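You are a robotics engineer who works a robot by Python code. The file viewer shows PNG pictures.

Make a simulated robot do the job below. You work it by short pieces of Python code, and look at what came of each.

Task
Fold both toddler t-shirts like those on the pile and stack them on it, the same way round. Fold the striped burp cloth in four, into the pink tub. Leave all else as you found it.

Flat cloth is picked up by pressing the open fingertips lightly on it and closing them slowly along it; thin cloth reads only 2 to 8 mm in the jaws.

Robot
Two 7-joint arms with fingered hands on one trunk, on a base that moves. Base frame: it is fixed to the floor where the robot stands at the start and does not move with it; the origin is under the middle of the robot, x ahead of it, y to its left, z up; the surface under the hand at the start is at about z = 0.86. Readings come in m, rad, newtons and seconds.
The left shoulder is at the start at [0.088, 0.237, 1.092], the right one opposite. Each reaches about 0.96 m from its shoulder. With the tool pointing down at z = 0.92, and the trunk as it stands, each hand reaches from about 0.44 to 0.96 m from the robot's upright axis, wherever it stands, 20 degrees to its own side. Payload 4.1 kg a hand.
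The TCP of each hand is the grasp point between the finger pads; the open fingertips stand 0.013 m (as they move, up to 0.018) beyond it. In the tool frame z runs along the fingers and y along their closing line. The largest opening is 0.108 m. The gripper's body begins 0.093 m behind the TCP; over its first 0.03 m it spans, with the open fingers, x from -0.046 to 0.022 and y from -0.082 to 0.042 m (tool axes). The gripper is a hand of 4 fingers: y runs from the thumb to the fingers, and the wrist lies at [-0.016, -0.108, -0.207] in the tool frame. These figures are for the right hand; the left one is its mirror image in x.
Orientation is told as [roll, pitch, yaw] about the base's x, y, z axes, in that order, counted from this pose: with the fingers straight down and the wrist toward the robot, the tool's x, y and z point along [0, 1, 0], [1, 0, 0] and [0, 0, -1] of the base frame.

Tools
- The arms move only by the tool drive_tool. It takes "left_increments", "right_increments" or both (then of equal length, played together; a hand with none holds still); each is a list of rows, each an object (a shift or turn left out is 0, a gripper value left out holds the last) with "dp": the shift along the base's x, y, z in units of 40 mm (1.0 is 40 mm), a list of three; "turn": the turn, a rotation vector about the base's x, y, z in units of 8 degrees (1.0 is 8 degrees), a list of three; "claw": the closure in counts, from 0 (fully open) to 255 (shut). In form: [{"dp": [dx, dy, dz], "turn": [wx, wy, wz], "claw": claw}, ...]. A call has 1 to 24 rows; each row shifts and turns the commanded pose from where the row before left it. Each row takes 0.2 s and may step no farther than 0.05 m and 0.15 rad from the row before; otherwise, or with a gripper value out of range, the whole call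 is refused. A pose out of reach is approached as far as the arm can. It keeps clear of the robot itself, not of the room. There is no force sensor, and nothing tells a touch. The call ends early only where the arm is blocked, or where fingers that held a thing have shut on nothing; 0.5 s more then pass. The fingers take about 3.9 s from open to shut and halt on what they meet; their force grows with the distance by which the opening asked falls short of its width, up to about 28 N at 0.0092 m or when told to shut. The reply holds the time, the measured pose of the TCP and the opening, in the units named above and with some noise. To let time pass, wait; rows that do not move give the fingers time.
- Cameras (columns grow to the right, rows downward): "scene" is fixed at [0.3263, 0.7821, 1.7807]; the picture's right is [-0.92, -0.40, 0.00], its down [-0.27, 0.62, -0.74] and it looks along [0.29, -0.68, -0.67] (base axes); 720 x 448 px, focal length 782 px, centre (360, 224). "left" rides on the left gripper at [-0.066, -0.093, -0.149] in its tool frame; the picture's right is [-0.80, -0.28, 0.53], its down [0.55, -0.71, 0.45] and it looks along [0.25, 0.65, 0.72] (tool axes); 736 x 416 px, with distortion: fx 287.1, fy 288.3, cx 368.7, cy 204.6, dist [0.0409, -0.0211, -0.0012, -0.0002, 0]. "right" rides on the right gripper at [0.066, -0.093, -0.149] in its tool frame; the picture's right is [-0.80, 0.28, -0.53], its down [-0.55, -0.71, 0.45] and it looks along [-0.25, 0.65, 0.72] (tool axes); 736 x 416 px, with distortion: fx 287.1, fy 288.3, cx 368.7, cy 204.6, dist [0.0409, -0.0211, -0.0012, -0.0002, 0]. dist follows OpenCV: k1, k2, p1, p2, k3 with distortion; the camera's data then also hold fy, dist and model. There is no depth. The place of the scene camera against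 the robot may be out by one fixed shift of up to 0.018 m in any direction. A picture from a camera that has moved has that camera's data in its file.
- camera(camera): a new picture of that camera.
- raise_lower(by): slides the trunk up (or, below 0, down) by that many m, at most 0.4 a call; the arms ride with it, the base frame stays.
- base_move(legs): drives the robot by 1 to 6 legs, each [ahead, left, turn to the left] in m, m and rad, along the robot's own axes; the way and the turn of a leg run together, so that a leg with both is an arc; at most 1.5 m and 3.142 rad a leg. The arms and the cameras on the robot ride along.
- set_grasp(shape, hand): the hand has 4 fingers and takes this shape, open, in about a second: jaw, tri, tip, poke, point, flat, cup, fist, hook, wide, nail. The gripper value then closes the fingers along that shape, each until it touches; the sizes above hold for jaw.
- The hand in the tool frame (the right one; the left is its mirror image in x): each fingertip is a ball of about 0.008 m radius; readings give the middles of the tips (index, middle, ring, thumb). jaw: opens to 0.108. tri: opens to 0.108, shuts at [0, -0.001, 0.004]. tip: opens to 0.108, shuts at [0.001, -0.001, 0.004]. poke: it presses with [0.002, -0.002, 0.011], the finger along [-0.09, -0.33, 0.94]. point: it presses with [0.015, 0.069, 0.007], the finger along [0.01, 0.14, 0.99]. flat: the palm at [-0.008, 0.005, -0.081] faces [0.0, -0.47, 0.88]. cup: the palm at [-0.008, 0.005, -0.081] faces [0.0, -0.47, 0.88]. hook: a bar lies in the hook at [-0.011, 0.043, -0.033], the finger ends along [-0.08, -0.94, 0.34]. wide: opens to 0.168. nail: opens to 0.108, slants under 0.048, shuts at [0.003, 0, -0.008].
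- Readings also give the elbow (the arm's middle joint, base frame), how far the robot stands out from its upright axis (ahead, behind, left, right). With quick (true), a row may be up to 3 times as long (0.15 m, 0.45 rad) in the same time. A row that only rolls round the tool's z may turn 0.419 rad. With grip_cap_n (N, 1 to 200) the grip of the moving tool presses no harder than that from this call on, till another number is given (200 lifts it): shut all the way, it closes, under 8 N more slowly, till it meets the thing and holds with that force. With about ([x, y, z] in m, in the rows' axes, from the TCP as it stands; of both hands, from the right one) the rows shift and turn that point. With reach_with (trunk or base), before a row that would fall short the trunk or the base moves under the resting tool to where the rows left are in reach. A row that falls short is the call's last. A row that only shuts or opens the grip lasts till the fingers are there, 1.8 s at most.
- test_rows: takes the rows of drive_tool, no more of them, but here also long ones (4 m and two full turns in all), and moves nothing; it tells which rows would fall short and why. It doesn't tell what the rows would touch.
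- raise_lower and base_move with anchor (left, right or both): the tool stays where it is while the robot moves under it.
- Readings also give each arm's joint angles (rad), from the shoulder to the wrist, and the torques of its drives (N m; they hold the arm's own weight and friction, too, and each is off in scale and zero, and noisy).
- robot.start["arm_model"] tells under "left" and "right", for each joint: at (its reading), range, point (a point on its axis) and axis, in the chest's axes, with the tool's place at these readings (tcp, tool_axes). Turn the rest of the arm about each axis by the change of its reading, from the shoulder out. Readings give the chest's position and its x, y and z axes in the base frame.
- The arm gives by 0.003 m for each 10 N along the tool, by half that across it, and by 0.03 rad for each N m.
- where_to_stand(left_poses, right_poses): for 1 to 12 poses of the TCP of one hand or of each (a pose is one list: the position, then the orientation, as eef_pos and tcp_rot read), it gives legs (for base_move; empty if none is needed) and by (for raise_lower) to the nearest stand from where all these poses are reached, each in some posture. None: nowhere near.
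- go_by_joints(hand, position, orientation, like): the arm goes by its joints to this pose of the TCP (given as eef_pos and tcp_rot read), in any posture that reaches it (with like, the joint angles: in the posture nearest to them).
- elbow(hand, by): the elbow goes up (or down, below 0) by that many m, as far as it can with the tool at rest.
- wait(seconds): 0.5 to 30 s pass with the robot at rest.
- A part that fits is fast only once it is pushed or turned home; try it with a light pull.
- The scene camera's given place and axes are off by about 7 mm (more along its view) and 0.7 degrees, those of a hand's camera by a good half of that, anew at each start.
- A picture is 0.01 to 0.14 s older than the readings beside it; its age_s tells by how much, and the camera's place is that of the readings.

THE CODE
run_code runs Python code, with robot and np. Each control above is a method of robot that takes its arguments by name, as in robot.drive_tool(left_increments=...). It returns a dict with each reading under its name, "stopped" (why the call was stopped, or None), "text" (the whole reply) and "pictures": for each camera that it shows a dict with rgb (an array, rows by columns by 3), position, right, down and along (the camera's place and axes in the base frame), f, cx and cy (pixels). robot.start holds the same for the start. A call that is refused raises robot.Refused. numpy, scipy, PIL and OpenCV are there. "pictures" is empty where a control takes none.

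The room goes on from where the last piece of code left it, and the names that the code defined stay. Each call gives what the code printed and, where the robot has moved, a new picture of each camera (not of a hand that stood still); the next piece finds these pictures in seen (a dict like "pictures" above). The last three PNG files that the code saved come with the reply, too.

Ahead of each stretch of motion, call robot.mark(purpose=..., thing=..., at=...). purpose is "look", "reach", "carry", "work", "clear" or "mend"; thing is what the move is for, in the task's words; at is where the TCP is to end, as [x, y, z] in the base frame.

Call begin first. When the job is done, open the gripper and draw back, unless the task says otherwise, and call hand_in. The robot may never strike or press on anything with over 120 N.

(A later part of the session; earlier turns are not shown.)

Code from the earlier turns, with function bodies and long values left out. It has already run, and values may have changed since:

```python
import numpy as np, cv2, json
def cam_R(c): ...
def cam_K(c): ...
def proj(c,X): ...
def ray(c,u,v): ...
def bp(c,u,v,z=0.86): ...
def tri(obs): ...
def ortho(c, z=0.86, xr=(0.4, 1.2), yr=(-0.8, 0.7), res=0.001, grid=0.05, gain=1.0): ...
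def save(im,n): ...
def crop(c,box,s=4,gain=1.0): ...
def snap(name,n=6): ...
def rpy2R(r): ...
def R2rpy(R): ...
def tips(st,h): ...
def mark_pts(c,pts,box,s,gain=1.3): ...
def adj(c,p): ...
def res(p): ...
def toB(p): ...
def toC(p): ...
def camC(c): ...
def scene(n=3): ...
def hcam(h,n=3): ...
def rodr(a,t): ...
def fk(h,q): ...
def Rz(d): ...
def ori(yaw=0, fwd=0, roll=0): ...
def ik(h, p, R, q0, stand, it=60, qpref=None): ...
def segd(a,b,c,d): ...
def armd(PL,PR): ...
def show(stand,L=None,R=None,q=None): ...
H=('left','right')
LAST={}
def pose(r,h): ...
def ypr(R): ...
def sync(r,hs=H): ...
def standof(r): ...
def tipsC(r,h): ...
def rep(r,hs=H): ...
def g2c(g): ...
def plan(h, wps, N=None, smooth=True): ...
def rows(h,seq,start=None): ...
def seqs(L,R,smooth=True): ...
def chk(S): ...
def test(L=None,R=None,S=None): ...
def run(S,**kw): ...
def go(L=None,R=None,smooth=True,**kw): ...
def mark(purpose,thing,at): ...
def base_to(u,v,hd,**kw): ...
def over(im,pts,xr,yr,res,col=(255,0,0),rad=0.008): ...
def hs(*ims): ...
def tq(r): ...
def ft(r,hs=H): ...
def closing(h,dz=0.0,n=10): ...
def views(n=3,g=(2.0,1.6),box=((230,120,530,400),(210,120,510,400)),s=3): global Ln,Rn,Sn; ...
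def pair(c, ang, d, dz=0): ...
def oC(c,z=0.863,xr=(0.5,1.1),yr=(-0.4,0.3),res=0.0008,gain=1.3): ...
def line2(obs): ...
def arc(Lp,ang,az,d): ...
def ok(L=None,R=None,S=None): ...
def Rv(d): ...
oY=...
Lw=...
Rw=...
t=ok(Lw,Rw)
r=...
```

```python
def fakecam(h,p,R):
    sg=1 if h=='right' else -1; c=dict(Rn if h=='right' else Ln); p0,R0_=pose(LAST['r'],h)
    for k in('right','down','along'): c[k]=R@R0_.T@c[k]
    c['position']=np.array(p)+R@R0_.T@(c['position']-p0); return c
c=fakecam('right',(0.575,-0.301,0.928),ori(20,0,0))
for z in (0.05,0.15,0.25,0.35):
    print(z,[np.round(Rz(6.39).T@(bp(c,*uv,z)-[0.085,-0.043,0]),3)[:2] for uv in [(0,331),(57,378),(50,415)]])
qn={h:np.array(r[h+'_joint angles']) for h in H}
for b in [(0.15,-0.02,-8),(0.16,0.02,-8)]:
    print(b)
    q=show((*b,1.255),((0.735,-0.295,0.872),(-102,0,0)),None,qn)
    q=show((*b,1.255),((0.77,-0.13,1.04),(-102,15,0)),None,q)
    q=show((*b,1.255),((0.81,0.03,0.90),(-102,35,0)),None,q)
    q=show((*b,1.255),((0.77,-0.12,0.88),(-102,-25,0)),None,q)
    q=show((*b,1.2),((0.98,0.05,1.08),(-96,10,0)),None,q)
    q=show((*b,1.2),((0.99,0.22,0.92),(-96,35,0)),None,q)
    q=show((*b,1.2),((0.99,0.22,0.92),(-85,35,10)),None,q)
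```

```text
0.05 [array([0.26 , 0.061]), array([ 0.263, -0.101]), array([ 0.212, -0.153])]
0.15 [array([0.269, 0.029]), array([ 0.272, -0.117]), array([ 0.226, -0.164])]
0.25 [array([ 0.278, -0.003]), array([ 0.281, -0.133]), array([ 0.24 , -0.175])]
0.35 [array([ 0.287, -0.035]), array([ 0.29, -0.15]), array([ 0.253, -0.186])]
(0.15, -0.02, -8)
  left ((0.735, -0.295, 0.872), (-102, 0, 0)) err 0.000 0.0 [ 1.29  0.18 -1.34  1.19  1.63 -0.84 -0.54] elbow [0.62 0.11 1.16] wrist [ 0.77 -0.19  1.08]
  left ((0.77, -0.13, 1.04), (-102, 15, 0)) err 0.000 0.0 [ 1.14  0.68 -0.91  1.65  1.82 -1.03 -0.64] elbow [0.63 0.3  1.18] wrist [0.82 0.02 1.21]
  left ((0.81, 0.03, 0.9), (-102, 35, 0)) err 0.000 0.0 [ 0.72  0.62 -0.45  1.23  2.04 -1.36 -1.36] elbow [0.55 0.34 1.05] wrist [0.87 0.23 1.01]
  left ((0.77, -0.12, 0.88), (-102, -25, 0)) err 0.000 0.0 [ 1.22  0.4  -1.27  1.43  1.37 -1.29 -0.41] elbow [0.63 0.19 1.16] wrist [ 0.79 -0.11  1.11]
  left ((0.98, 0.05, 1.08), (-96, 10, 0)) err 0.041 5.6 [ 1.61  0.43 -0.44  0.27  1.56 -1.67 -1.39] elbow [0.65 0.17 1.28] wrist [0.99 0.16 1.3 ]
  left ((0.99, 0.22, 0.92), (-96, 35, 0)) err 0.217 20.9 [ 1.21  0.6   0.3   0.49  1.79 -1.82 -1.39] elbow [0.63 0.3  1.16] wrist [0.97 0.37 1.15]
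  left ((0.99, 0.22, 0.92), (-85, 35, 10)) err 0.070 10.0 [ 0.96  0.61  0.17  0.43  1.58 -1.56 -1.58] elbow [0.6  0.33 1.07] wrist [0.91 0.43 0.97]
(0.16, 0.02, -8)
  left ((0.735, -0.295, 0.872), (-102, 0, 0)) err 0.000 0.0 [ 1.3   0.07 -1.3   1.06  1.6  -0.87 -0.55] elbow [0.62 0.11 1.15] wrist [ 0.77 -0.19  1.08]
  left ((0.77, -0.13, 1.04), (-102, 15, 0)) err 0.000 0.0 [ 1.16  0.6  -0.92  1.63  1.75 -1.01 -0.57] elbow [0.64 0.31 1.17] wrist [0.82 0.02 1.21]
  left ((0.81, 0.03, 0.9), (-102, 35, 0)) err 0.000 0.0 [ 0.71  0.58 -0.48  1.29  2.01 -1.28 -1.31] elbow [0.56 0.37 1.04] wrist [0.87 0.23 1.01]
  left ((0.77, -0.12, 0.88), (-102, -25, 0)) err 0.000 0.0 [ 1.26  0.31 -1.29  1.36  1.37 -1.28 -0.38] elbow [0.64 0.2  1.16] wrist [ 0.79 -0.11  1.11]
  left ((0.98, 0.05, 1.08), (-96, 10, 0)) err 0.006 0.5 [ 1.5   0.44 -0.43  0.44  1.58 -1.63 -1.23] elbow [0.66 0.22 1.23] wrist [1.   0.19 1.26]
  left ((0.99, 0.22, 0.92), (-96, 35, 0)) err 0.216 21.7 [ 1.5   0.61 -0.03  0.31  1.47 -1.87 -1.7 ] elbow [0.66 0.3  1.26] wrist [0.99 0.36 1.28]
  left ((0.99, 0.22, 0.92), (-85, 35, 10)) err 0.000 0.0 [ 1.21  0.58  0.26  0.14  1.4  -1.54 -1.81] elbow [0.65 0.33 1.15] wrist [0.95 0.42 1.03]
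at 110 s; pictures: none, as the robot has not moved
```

```python
for b in [(0.19,0.10,-12),(0.19,0.12,-16)]:
    print(b)
    q=show((*b,1.2),((0.735,-0.295,0.872),(-102,0,0)),((0.55,-0.45,1.08),(0,10,0)),qn)
    q=show((*b,1.2),((0.81,0.03,0.90),(-102,30,0)),None,q)
    q=show((*b,1.2),((0.77,-0.12,0.88),(-102,-25,0)),None,q)
    q=show((*b,1.2),((0.85,-0.05,1.08),(-96,30,0)),None,q)
    q=show((*b,1.2),((0.975,0.06,1.07),(-92,35,0)),None,q)
    q=show((*b,1.2),((0.98,0.14,1.0),(-92,30,0)),None,q)
    q=show((*b,1.2),((0.99,0.225,0.925),(-92,25,0)),None,q)
```

```text
(0.19, 0.1, -12)
  left ((0.735, -0.295, 0.872), (-102, 0, 0)) err 0.000 0.0 [ 1.38  0.01 -1.25  1.03  1.55 -0.9  -0.4 ] elbow [0.65 0.12 1.12] wrist [ 0.77 -0.19  1.08]
  right ((0.55, -0.45, 1.08), (0, 10, 0)) err 0.005 6.6 [-0.38  1.46  0.62  1.98 -1.58  1.02 -2.97] elbow [ 0.09 -0.51  1.18] wrist [ 0.41 -0.47  1.27]
   dist [0.49 0.34 0.49 0.3 ]
  left ((0.81, 0.03, 0.9), (-102, 30, 0)) err 0.000 0.0 [ 0.74  0.7  -0.61  1.63  1.91 -1.04 -0.98] elbow [0.62 0.45 1.01] wrist [0.87 0.22 1.03]
  left ((0.77, -0.12, 0.88), (-102, -25, 0)) err 0.000 0.0 [ 1.37  0.28 -1.29  1.38  1.43 -1.31 -0.23] elbow [0.69 0.21 1.14] wrist [ 0.79 -0.11  1.11]
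  left ((0.85, -0.05, 1.08), (-96, 30, 0)) err 0.000 0.0 [ 1.09  0.69 -0.66  1.62  1.85 -0.97 -0.58] elbow [0.68 0.4  1.11] wrist [0.89 0.14 1.21]
  left ((0.975, 0.06, 1.07), (-92, 35, 0)) err 0.000 0.0 [ 1.09  0.62 -0.37  1.09  1.93 -1.28 -0.98] elbow [0.68 0.39 1.11] wrist [1.   0.27 1.18]
  left ((0.98, 0.14, 1.0), (-92, 30, 0)) err 0.000 0.0 [ 1.    0.67 -0.33  1.02  1.89 -1.4  -1.11] elbow [0.67 0.42 1.09] wrist [1.   0.34 1.13]
  left ((0.99, 0.225, 0.925), (-92, 25, 0)) err 0.000 0.0 [ 1.    0.68 -0.3   0.77  1.82 -1.52 -1.35] elbow [0.67 0.42 1.09] wrist [1.01 0.41 1.07]
(0.19, 0.12, -16)
  left ((0.735, -0.295, 0.872), (-102, 0, 0)) err 0.000 0.0 [ 1.36  0.05 -1.23  1.04  1.52 -0.9  -0.36] elbow [0.66 0.13 1.12] wrist [ 0.77 -0.19  1.08]
  right ((0.55, -0.45, 1.08), (0, 10, 0)) err 0.007 9.8 [-0.12  1.48  0.38  1.91 -1.57  1.03 -2.97] elbow [ 0.09 -0.5   1.17] wrist [ 0.41 -0.47  1.27]
   dist [0.49 0.33 0.49 0.3 ]
  left ((0.81, 0.03, 0.9), (-102, 30, 0)) err 0.000 0.0 [ 0.7   0.75 -0.6   1.68  1.9  -0.99 -0.94] elbow [0.63 0.47 1.01] wrist [0.87 0.22 1.03]
  left ((0.77, -0.12, 0.88), (-102, -25, 0)) err 0.000 0.0 [ 1.35  0.32 -1.28  1.4   1.42 -1.31 -0.19] elbow [0.7  0.22 1.14] wrist [ 0.79 -0.11  1.11]
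  left ((0.85, -0.05, 1.08), (-96, 30, 0)) err 0.000 0.0 [ 1.05  0.74 -0.65  1.67  1.82 -0.93 -0.53] elbow [0.7  0.41 1.11] wrist [0.89 0.14 1.21]
  left ((0.975, 0.06, 1.07), (-92, 35, 0)) err 0.000 0.0 [ 1.03  0.7  -0.35  1.19  1.93 -1.23 -0.93] elbow [0.69 0.41 1.1 ] wrist [1.   0.27 1.18]
  left ((0.98, 0.14, 1.0), (-92, 30, 0)) err 0.000 0.0 [ 0.93  0.74 -0.31  1.13  1.91 -1.34 -1.05] elbow [0.68 0.44 1.08] wrist [1.   0.34 1.13]
  left ((0.99, 0.225, 0.925), (-92, 25, 0)) err 0.000 0.0 [ 0.89  0.76 -0.28  0.93  1.86 -1.46 -1.26] elbow [0.67 0.45 1.07] wrist [1.01 0.41 1.07]
at 110 s; pictures: none, as the robot has not moved
```

```python
Lw=[(4,(0.767,-0.032,0.91),None,0.10),(16,(0.735,-0.17,1.03),(-72,0,0),0.045)]
Rw=[(4,(0.733,-0.272,0.91),None,0.08),(16,(0.61,-0.44,1.12),(12,10,0),0.06)]
t=ok(Lw,Rw); print(t)
if t.startswith('every'):
    mark('reach','yellow toddler t-shirt',(0.735,-0.295,0.93)); r=go(Lw,Rw)
    r=base_to(0.19,0.10,-12); print(r['stands out'])
    views(4); save(hs(oY(Ln,1.7),oY(Rn,2.3)),'h.png'); save(oY(Sn,1.6),'c.png')
```

```text
every row is in reach
t 114.9 stopped: None stand [ 0.085 -0.043  6.389  1.256]
  left [ 0.7342 -0.1714  1.0307] [-71.9   0.1   0.3] d [-0.8 -1.4  0.7] gap 0.0469 tipz [1.019  1.0193 1.0234 1.0201] q [ 1.24  0.18 -0.9   1.45  1.17 -1.24 -0.04] elb [0.51 0.2  1.15]
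  right [ 0.6101 -0.4421  1.1205] [11.7  9.9 -0.1] d [ 0.1 -2.1  0.5] gap 0.0604 tipz [1.114  1.1156 1.1183 1.1026] q [-0.21  1.38  0.55  2.06 -1.79  1.16 -2.88] elb [ 0.21 -0.65  1.2 ]
t 116.9 stopped: None stand [  0.185   0.101 -12.118   1.256]
  left [ 0.7698 -0.2212  1.0303] [-90.    0.2   0.2] d [0. 0. 0.] gap 0.0469 tipz [1.0187 1.0189 1.023  1.0196] q [ 1.24  0.18 -0.9   1.45  1.17 -1.24 -0.04] elb [0.67 0.2  1.15]
  right [ 0.5669 -0.4395  1.1208] [-6.5  9.8 -0.3] d [0. 0. 0.] gap 0.0604 tipz [1.1142 1.1159 1.1186 1.103 ] q [-0.21  1.38  0.54  2.06 -1.79  1.16 -2.87] elb [ 0.12 -0.51  1.2 ]
[0.69, 0.29, 0.3, 0.69]
at 117 s; pictures: scene, right, left, h.png, c.png
```

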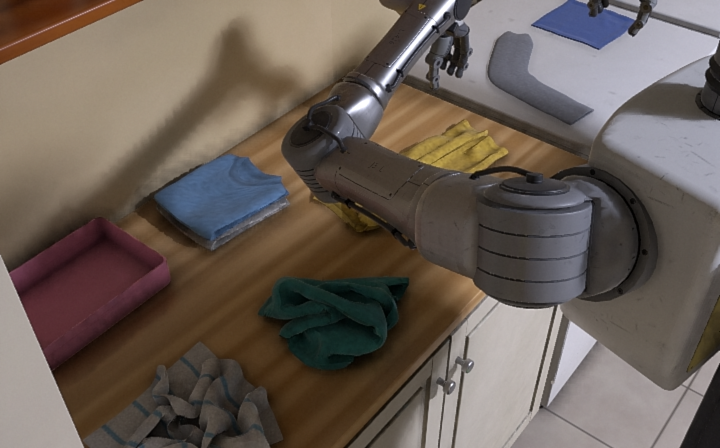

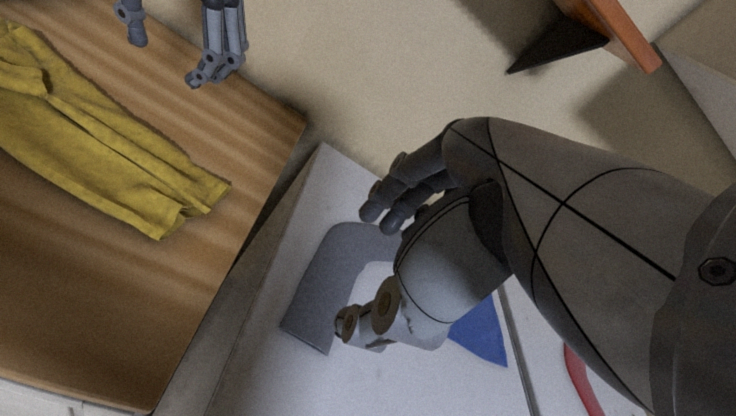

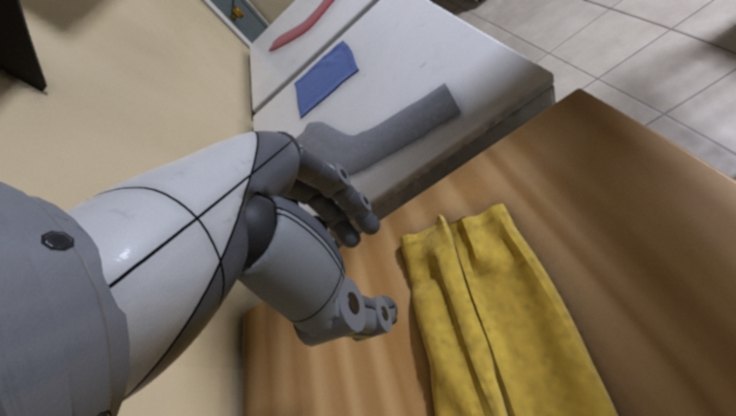

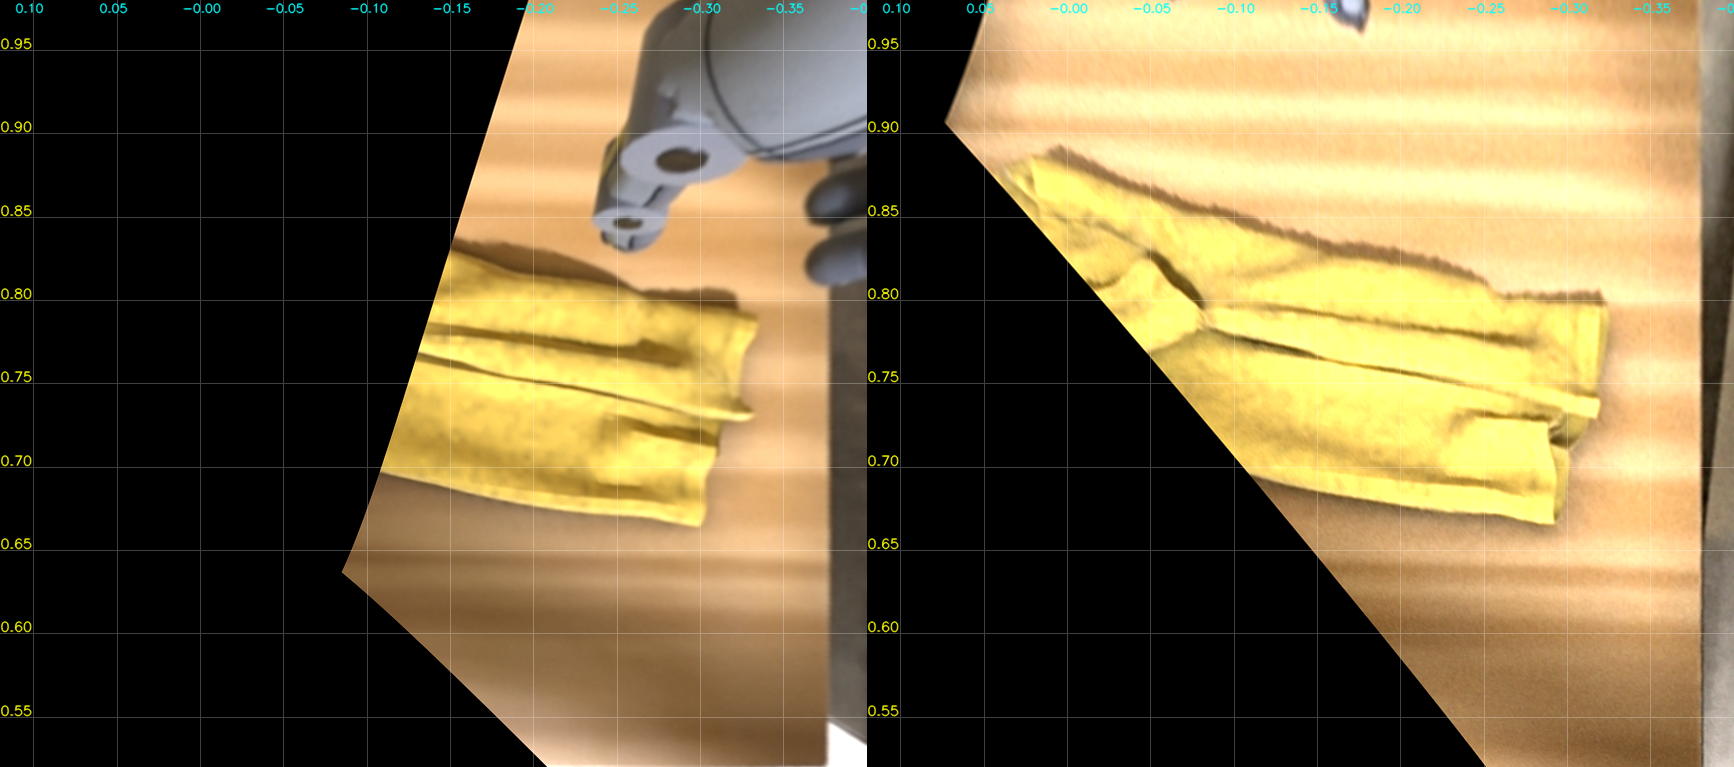

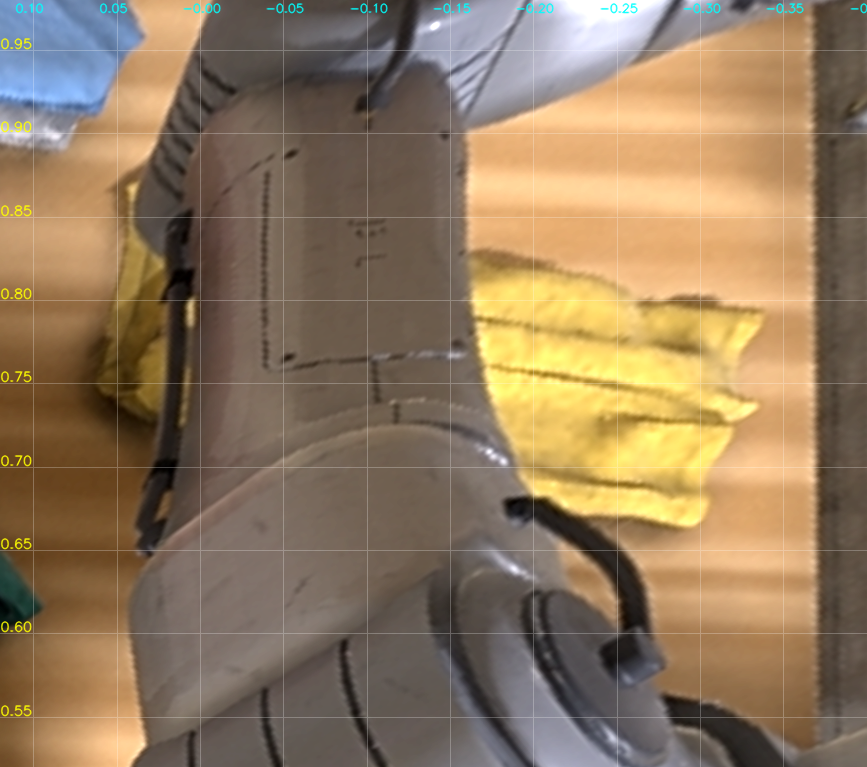

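```python
mark('reach','yellow toddler t-shirt',(0.732,-0.288,0.871))
r=robot.raise_lower(by=-0.06); sync(r); rep(r)
Lw=[(7,(0.733,-0.286,0.905),(-101,2,0),0.037),(12,(0.732,-0.288,0.8705),None,None)]
t=ok(Lw,None); print(t)
if t.startswith('every'):
    r=go(Lw,None); ft(r,['left']); A1=hcam('left'); A2=hcam('right')
    r=go([(7,(0.732,-0.288,0.8705),(-101,4,0),0.013),(8,None,None,0.0),(11,None,None,0.0)],None,smooth=False); ft(r,['left'])
    views(4); save(hs(crop(A1,(260,140,500,380),4,1.5),crop(Ln,(260,140,500,380),4,1.5)),'h.png'); save(hs(crop(A2,(110,120,290,270),5,2),crop(Rn,(110,120,290,270),5,2)),'c.png')
```

```text
t 118.2 stopped: None stand [  0.185   0.101 -12.118   1.195]
  left [ 0.7682 -0.2217  0.9709] [-90.1   0.1   0.3] d [0. 0. 0.] gap 0.0469 tipz [0.9592 0.9595 0.9636 0.9603] q [ 1.24  0.19 -0.9   1.45  1.17 -1.24 -0.04] elb [0.67 0.2  1.09]
  right [ 0.5655 -0.4401  1.0618] [-6.6  9.9 -0.2] d [0. 0. 0.] gap 0.0604 tipz [1.0553 1.0569 1.0596 1.044 ] q [-0.21  1.38  0.55  2.06 -1.79  1.16 -2.87] elb [ 0.12 -0.51  1.14]
every row is in reach
t 121.1 stopped: None stand [  0.185   0.101 -12.118   1.195]
  left [ 0.7325 -0.2884  0.8754] [-101.     1.9    0.2] d [ 0.5 -0.4  4.9] gap 0.0389 tipz [0.8647 0.8637 0.8681 0.8648] q [ 1.2  -0.02 -0.97  1.15  1.23 -1.08 -0.36] elb [0.63 0.14 1.06]
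  tips left [[-0.0093, 0.0253, 0.0035], [0.0108, 0.0256, 0.0046], [0.0266, 0.0272, 0.0003], [0.0023, -0.0257, 0.0018]]
t 123.8 stopped: None stand [  0.185   0.101 -12.118   1.195]
  left [ 0.7323 -0.2891  0.8737] [-1.011e+02  4.300e+00  1.000e-01] d [ 0.3 -1.1  3.2] gap 0.009 tipz [0.8624 0.8622 0.8659 0.8656] q [ 1.18 -0.   -0.96  1.17  1.23 -1.06 -0.38] elb [0.63 0.15 1.05]
  tips left [[-0.0093, 0.0106, 0.0041], [0.0094, 0.0116, 0.0044], [0.0268, 0.0079, 0.0004], [-0.0024, -0.0037, -0.0002]]
at 124 s; pictures: scene, right, left, h.png, c.png
```

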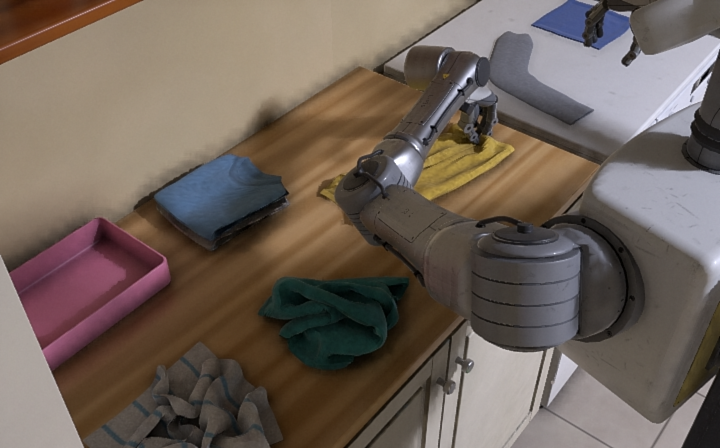

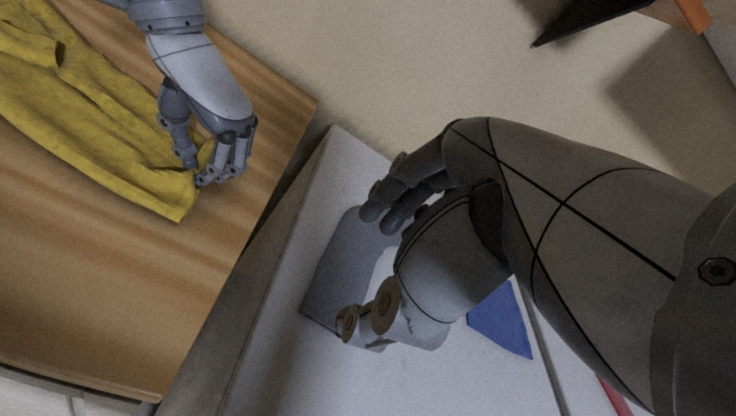

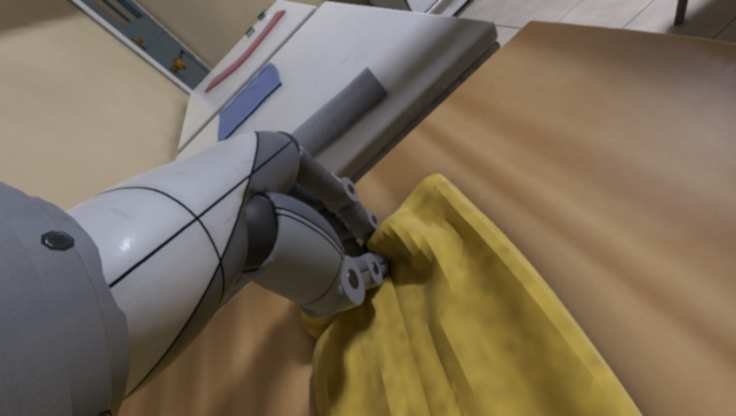

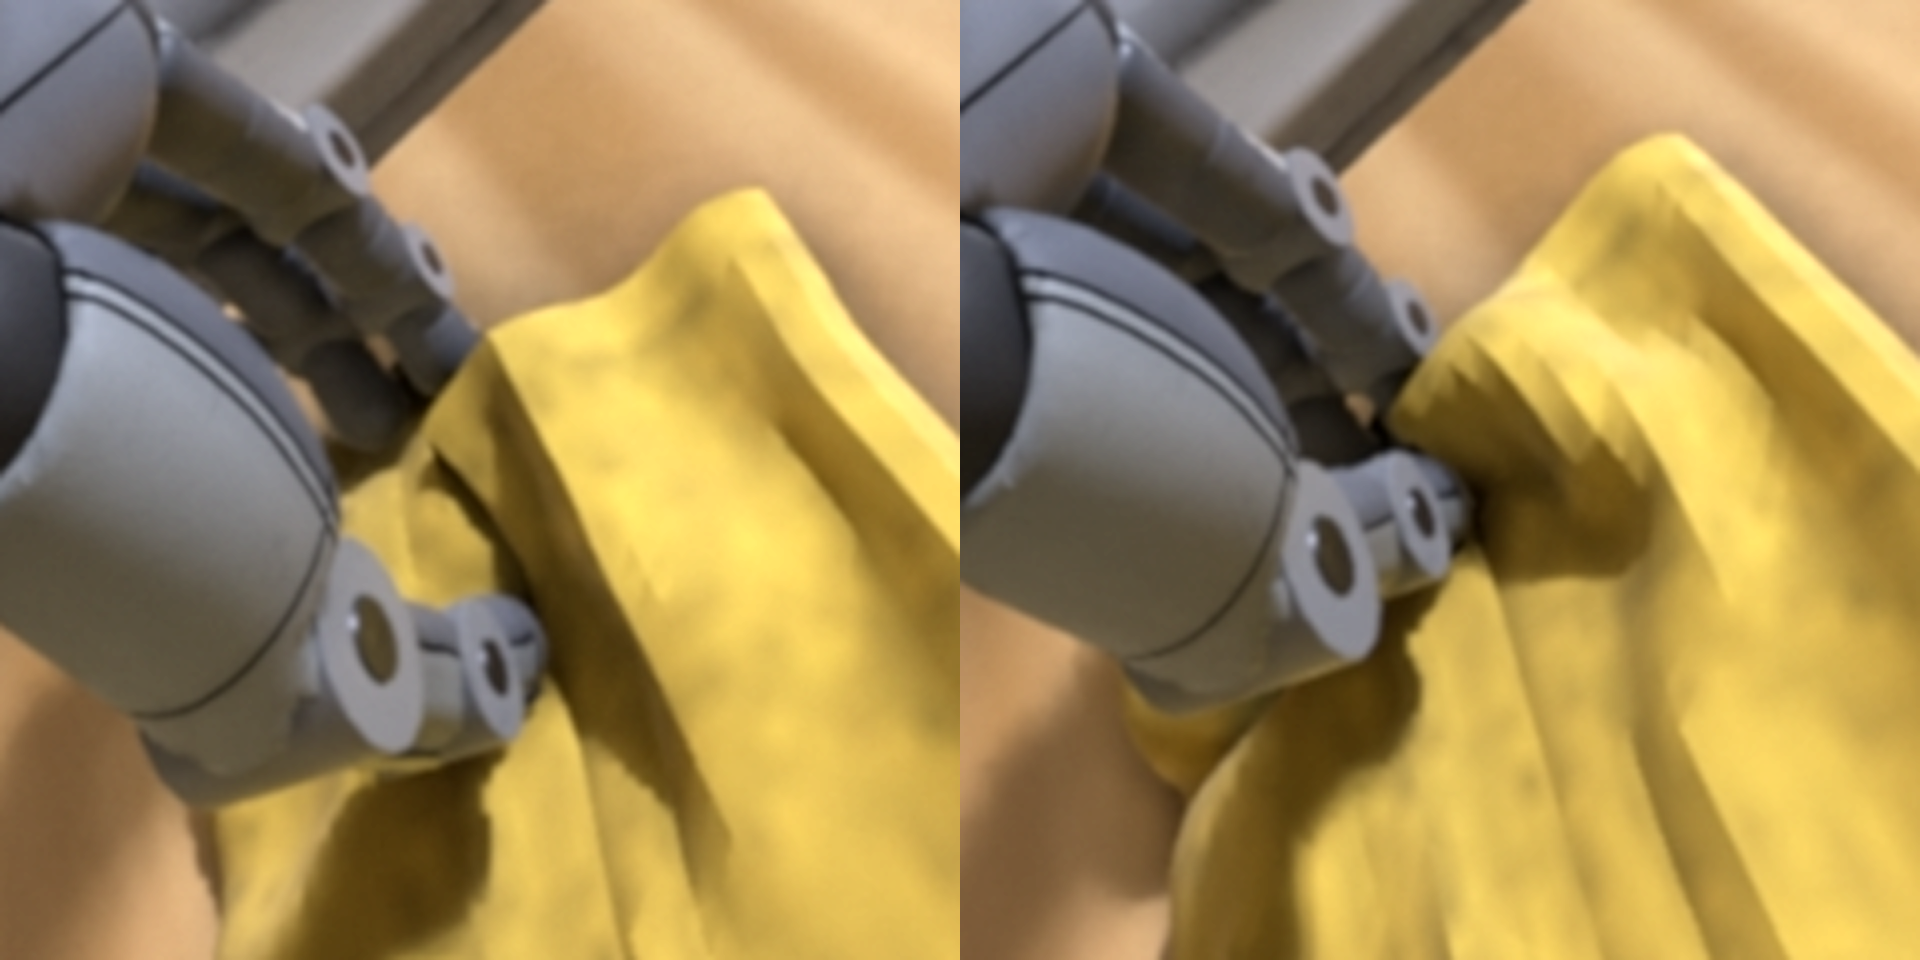

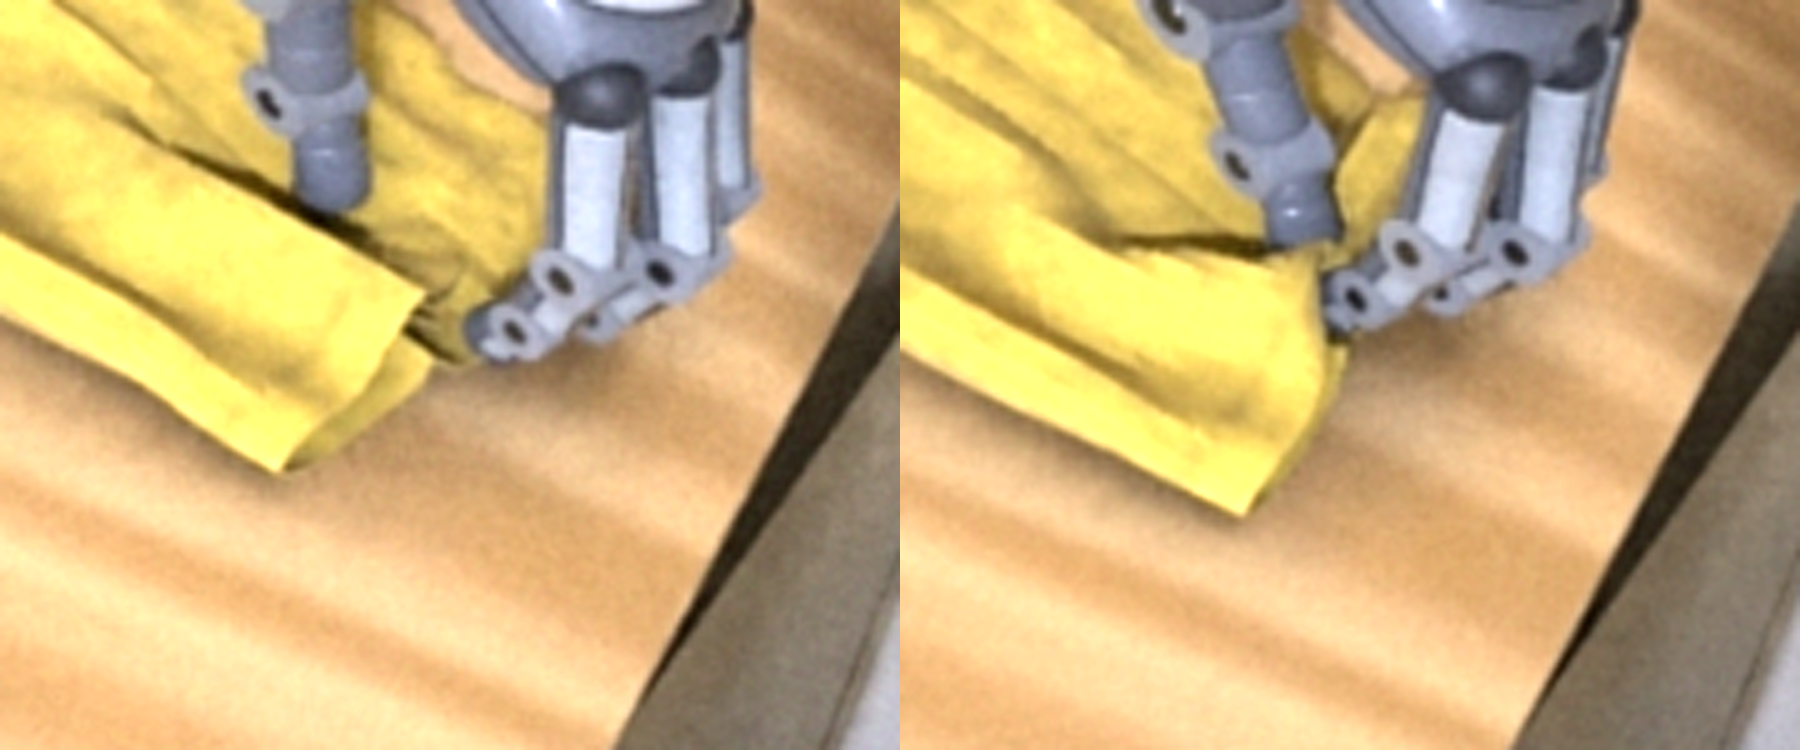

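```python
e=np.array([0.205,0.979,0]); p0=np.array([0.732,-0.289,0.868])
def P(s,z): return p0+e*s+[0,0,z]
Lw=[(3,P(0.008,0.035),(-101,5,0),None),(8,P(0.06,0.10),(-101,10,0),None),(13,P(0.135,0.125),(-101,17,0),None),(18,P(0.205,0.105),(-101,24,0),None)]
t=ok(Lw,None); print(t)
if t.startswith('every'):
    mark('work','yellow toddler t-shirt',Lw[-1][1]); r=go(Lw,None); ft(r,['left']); views(4); save(crop(Rn,(0,0,300,250),5,2),'h.png')
```

```text
every row is in reach
t 128.7 stopped: None stand [  0.185   0.101 -12.118   1.196]
  left [ 0.7761 -0.0876  0.9722] [-100.6   23.9   -0.4] d [ 2.1  0.7 -0.8] gap 0.0031 tipz [0.9642 0.964  0.9655 0.9673] q [ 0.88  0.48 -0.62  1.78  1.5  -1.1  -0.49] elb [0.65 0.36 1.01]
  tips left [[-0.0084, 0.0093, 0.0042], [0.0098, 0.0096, 0.0044], [0.0269, 0.004, 0.0002], [-0.0028, 0.0031, -0.002]]
at 129 s; pictures: scene, left, h.png
```

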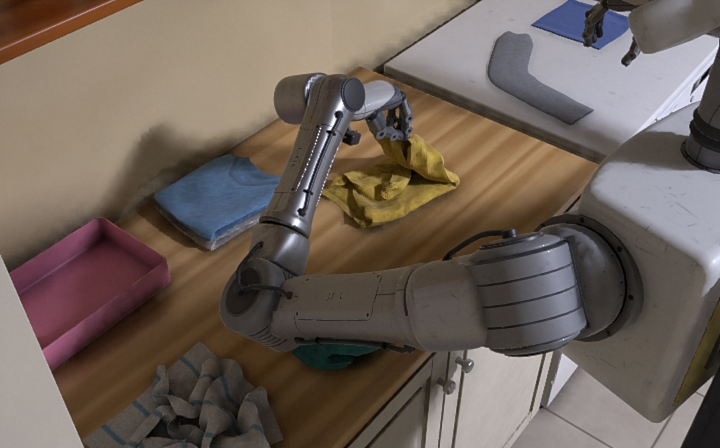

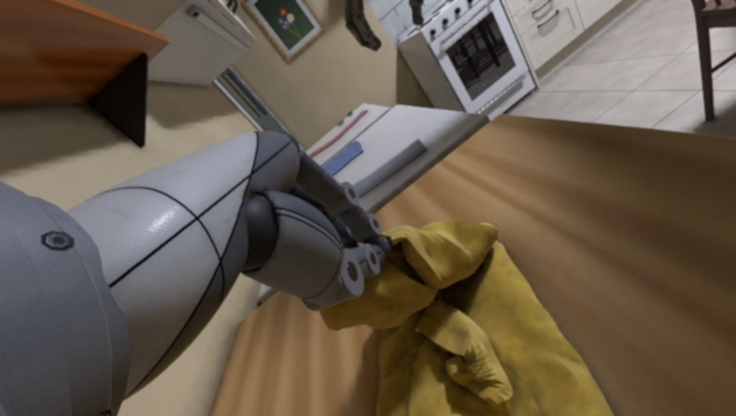

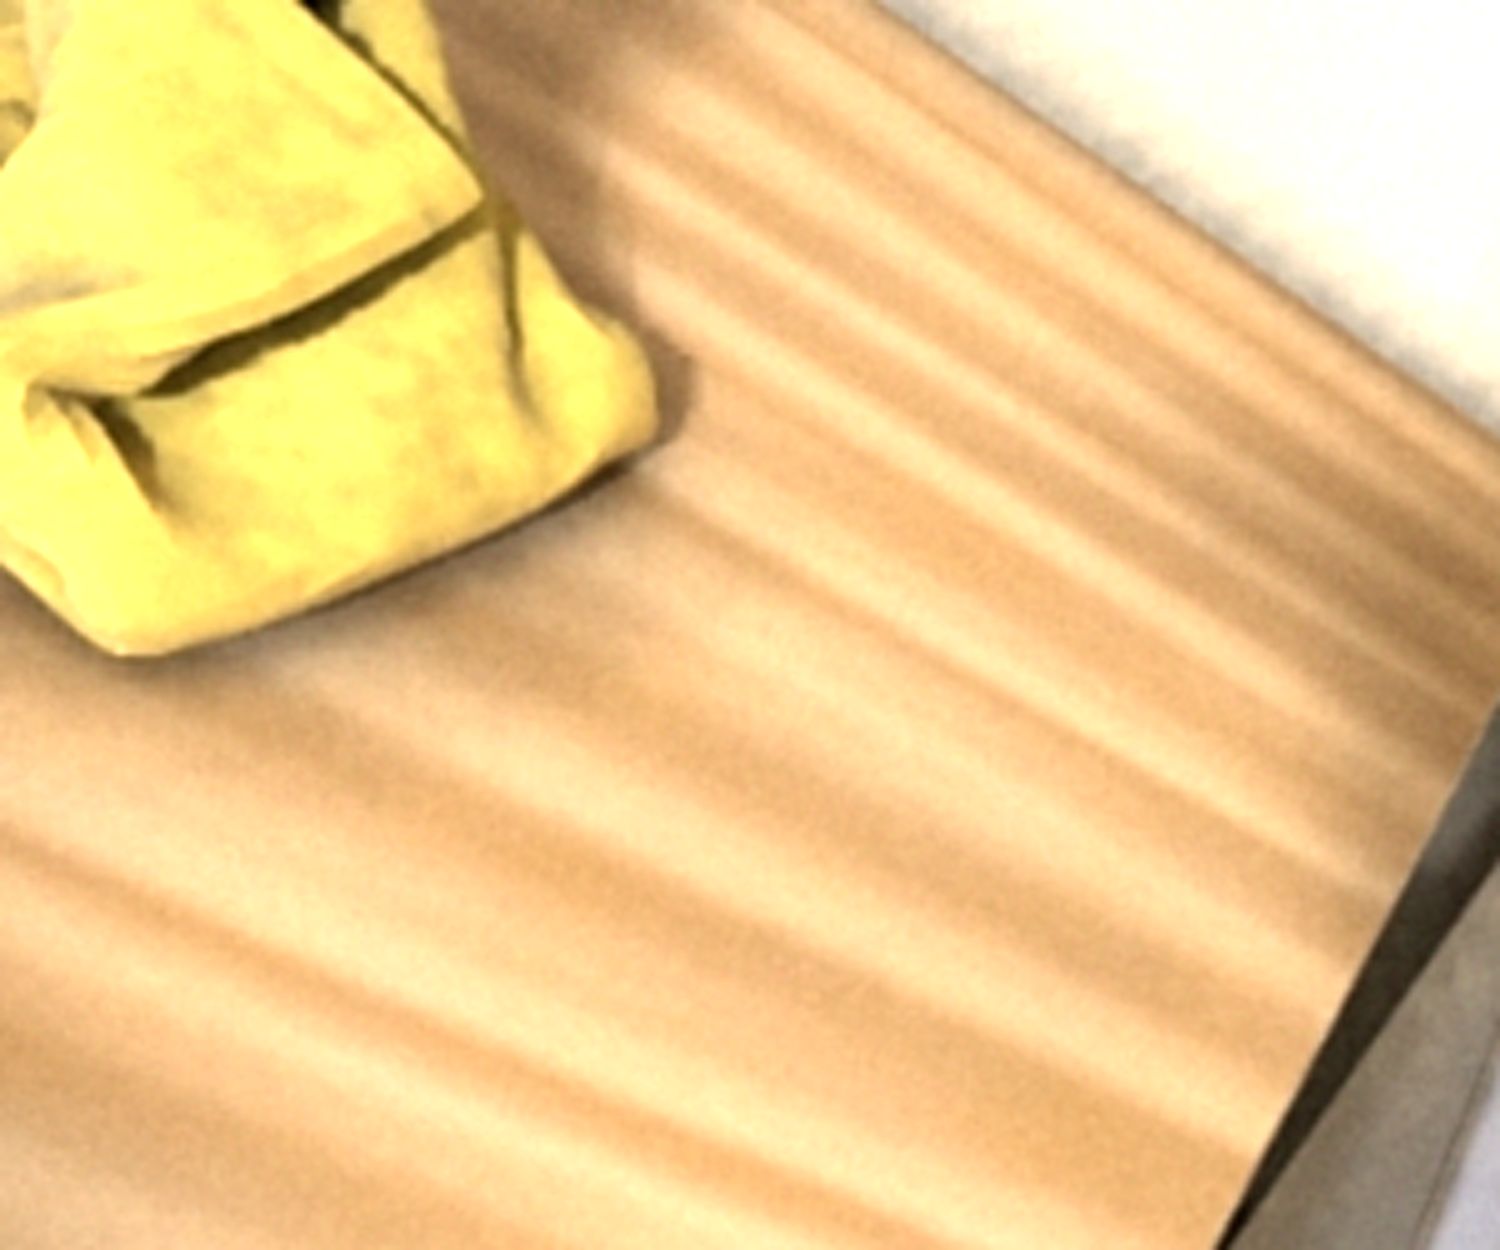

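```python
save(crop(Sn,(315,100,475,240),8,1.5),'a.png'); save(crop(Ln,(300,190,620,416),4,1.9),'b.png'); save(crop(Rn,(0,0,160,150),7,1.5),'c.png')
```

```text
at 129 s; pictures: a.png, b.png, c.png
```

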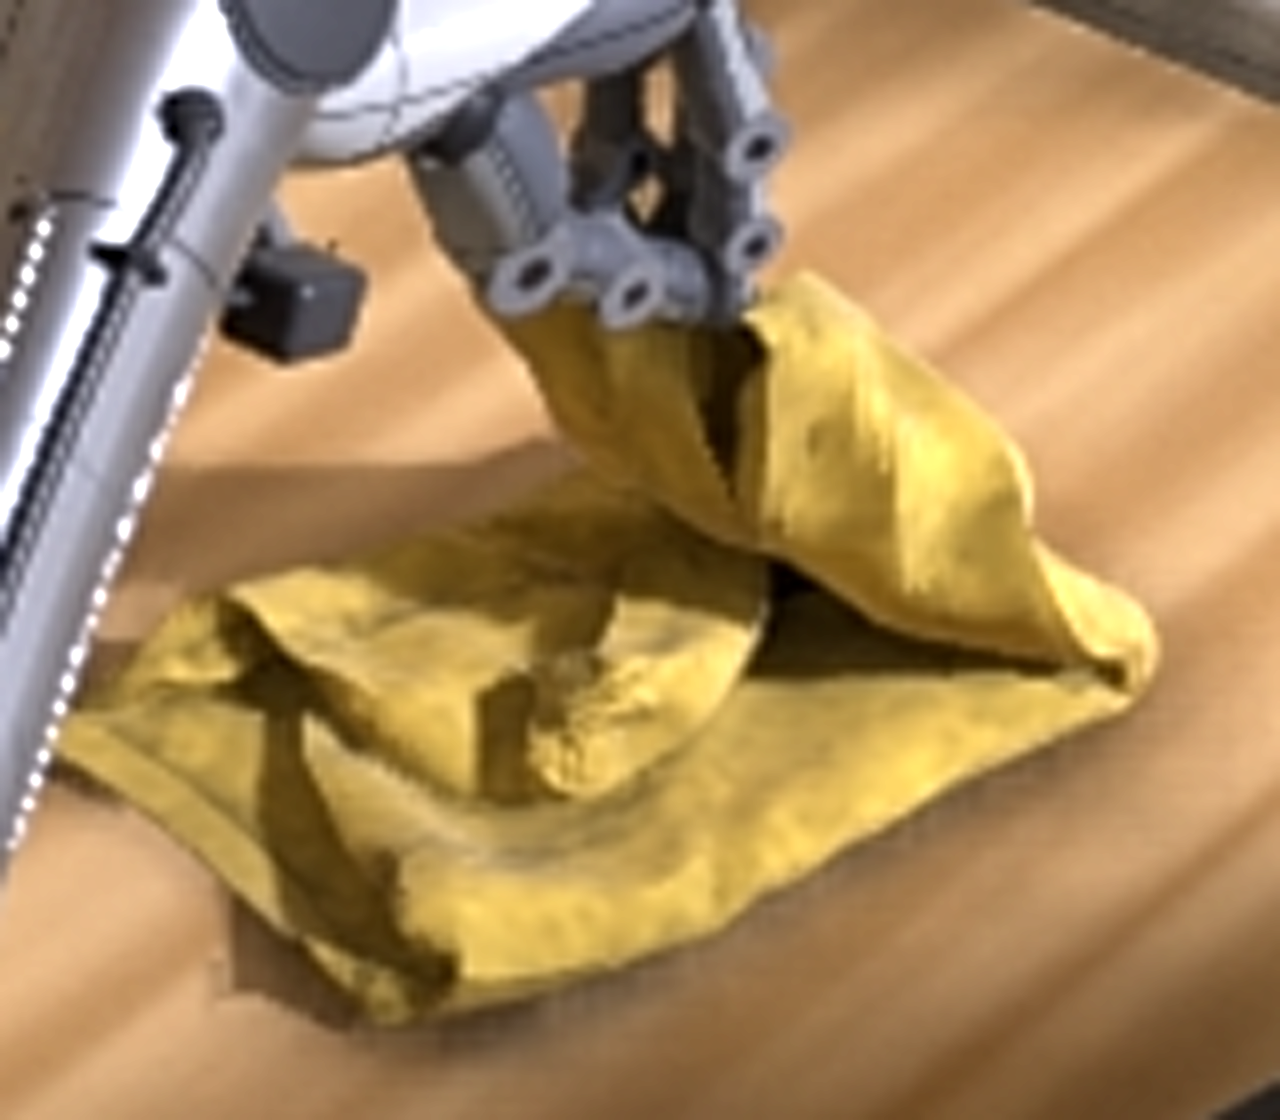

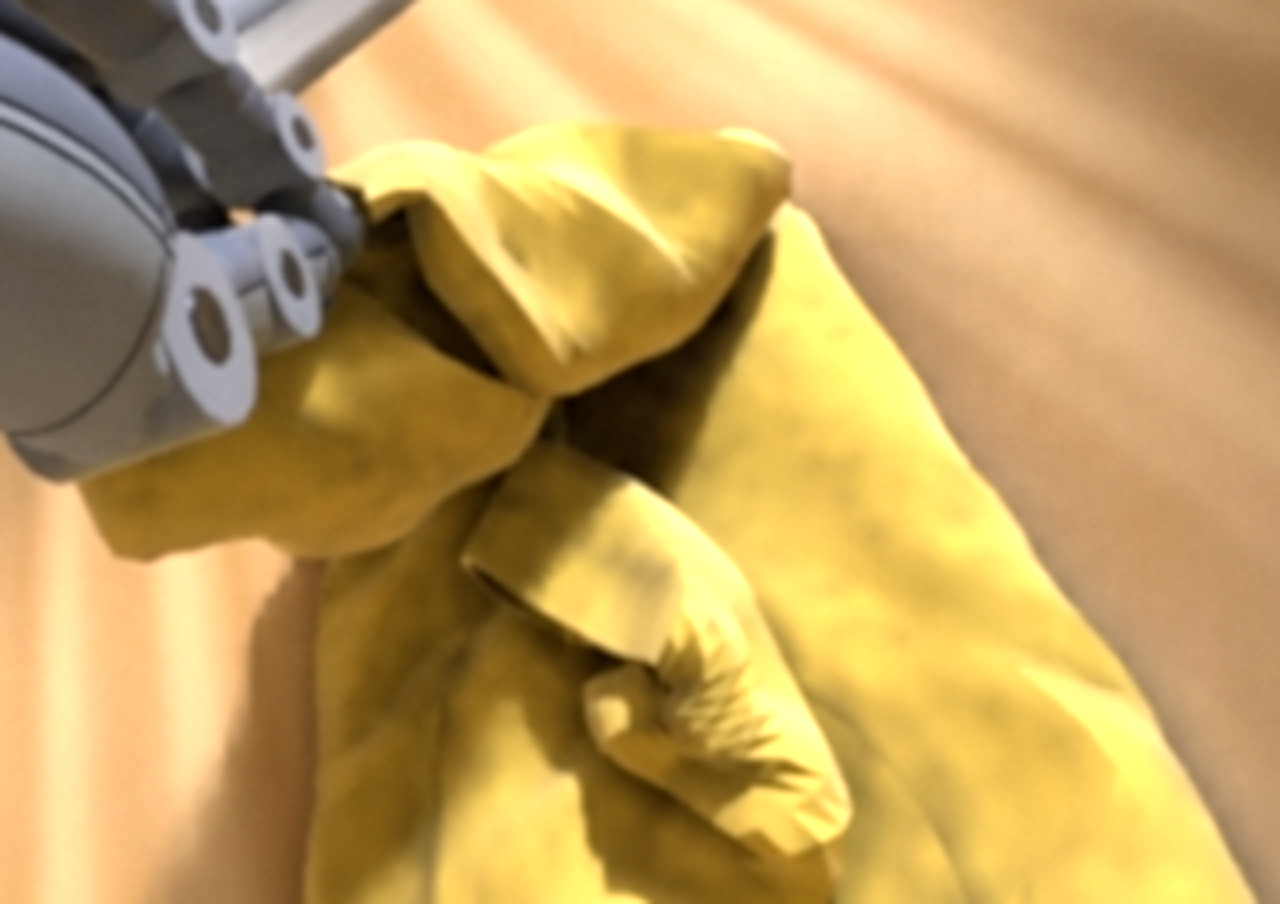

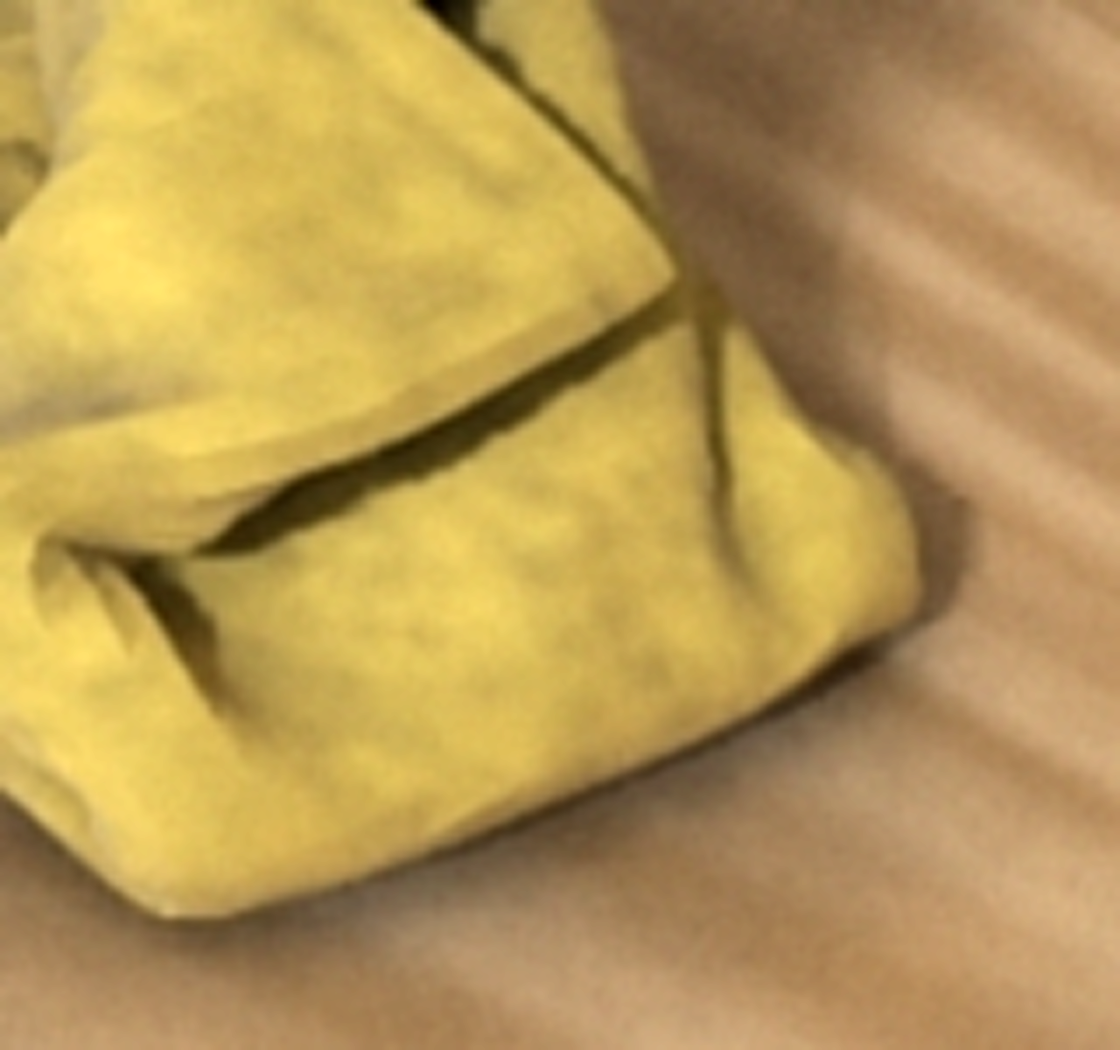

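```python
c1,c2=bp(Sn,315+60/8,100+745/8,0.868),bp(Sn,315+385/8,100+1022/8,0.868)
f1,f2=bp(Rn,185/7,915/7,0.868),bp(Rn,915/7,600/7,0.868)
print(c1,c2,f1,f2); cm=(c1+c2)/2; print('s collar',(cm-p0)@e,'s fold',((f1+f2)/2-p0)@e, 'lat',np.cross(e,cm-p0)[2],np.cross(e,(f1+f2)/2-p0)[2])
Lw=[(5,P(0.26,0.075),(-101,28,0),None),(10,P(0.298,0.035),(-101,30,0),None)]
t=ok(Lw,None); print(t)
if t.startswith('every'):
    r=go(Lw,None); ft(r,['left']); views(4); save(crop(Sn,(300,100,475,245),7,1.5),'h.png')
```

```text
[0.86177622 0.0239254  0.868     ] [0.74547545 0.04996533 0.868     ] [ 0.68582931 -0.14912844  0.868     ] [ 0.81906794 -0.16070803  0.868     ]
s collar 0.3337838125137246 s fold 0.1354580139707715 lat -0.00330289272774649 0.007467557034583471
every row is in reach
t 131.2 stopped: None stand [  0.185   0.101 -12.118   1.196]
  left [0.7942 0.0034 0.9024] [-101.   30.    0.] d [ 1.1  0.7 -0.6] gap 0.0031 tipz [0.8954 0.8954 0.8962 0.8977] q [ 0.66  0.58 -0.49  1.73  1.7  -1.11 -0.83] elb [0.6  0.43 0.96]
  tips left [[-0.0084, 0.0093, 0.0042], [0.0098, 0.0096, 0.0044], [0.0269, 0.004, 0.0002], [-0.0028, 0.0031, -0.002]]
at 132 s; pictures: scene, left, h.png
```

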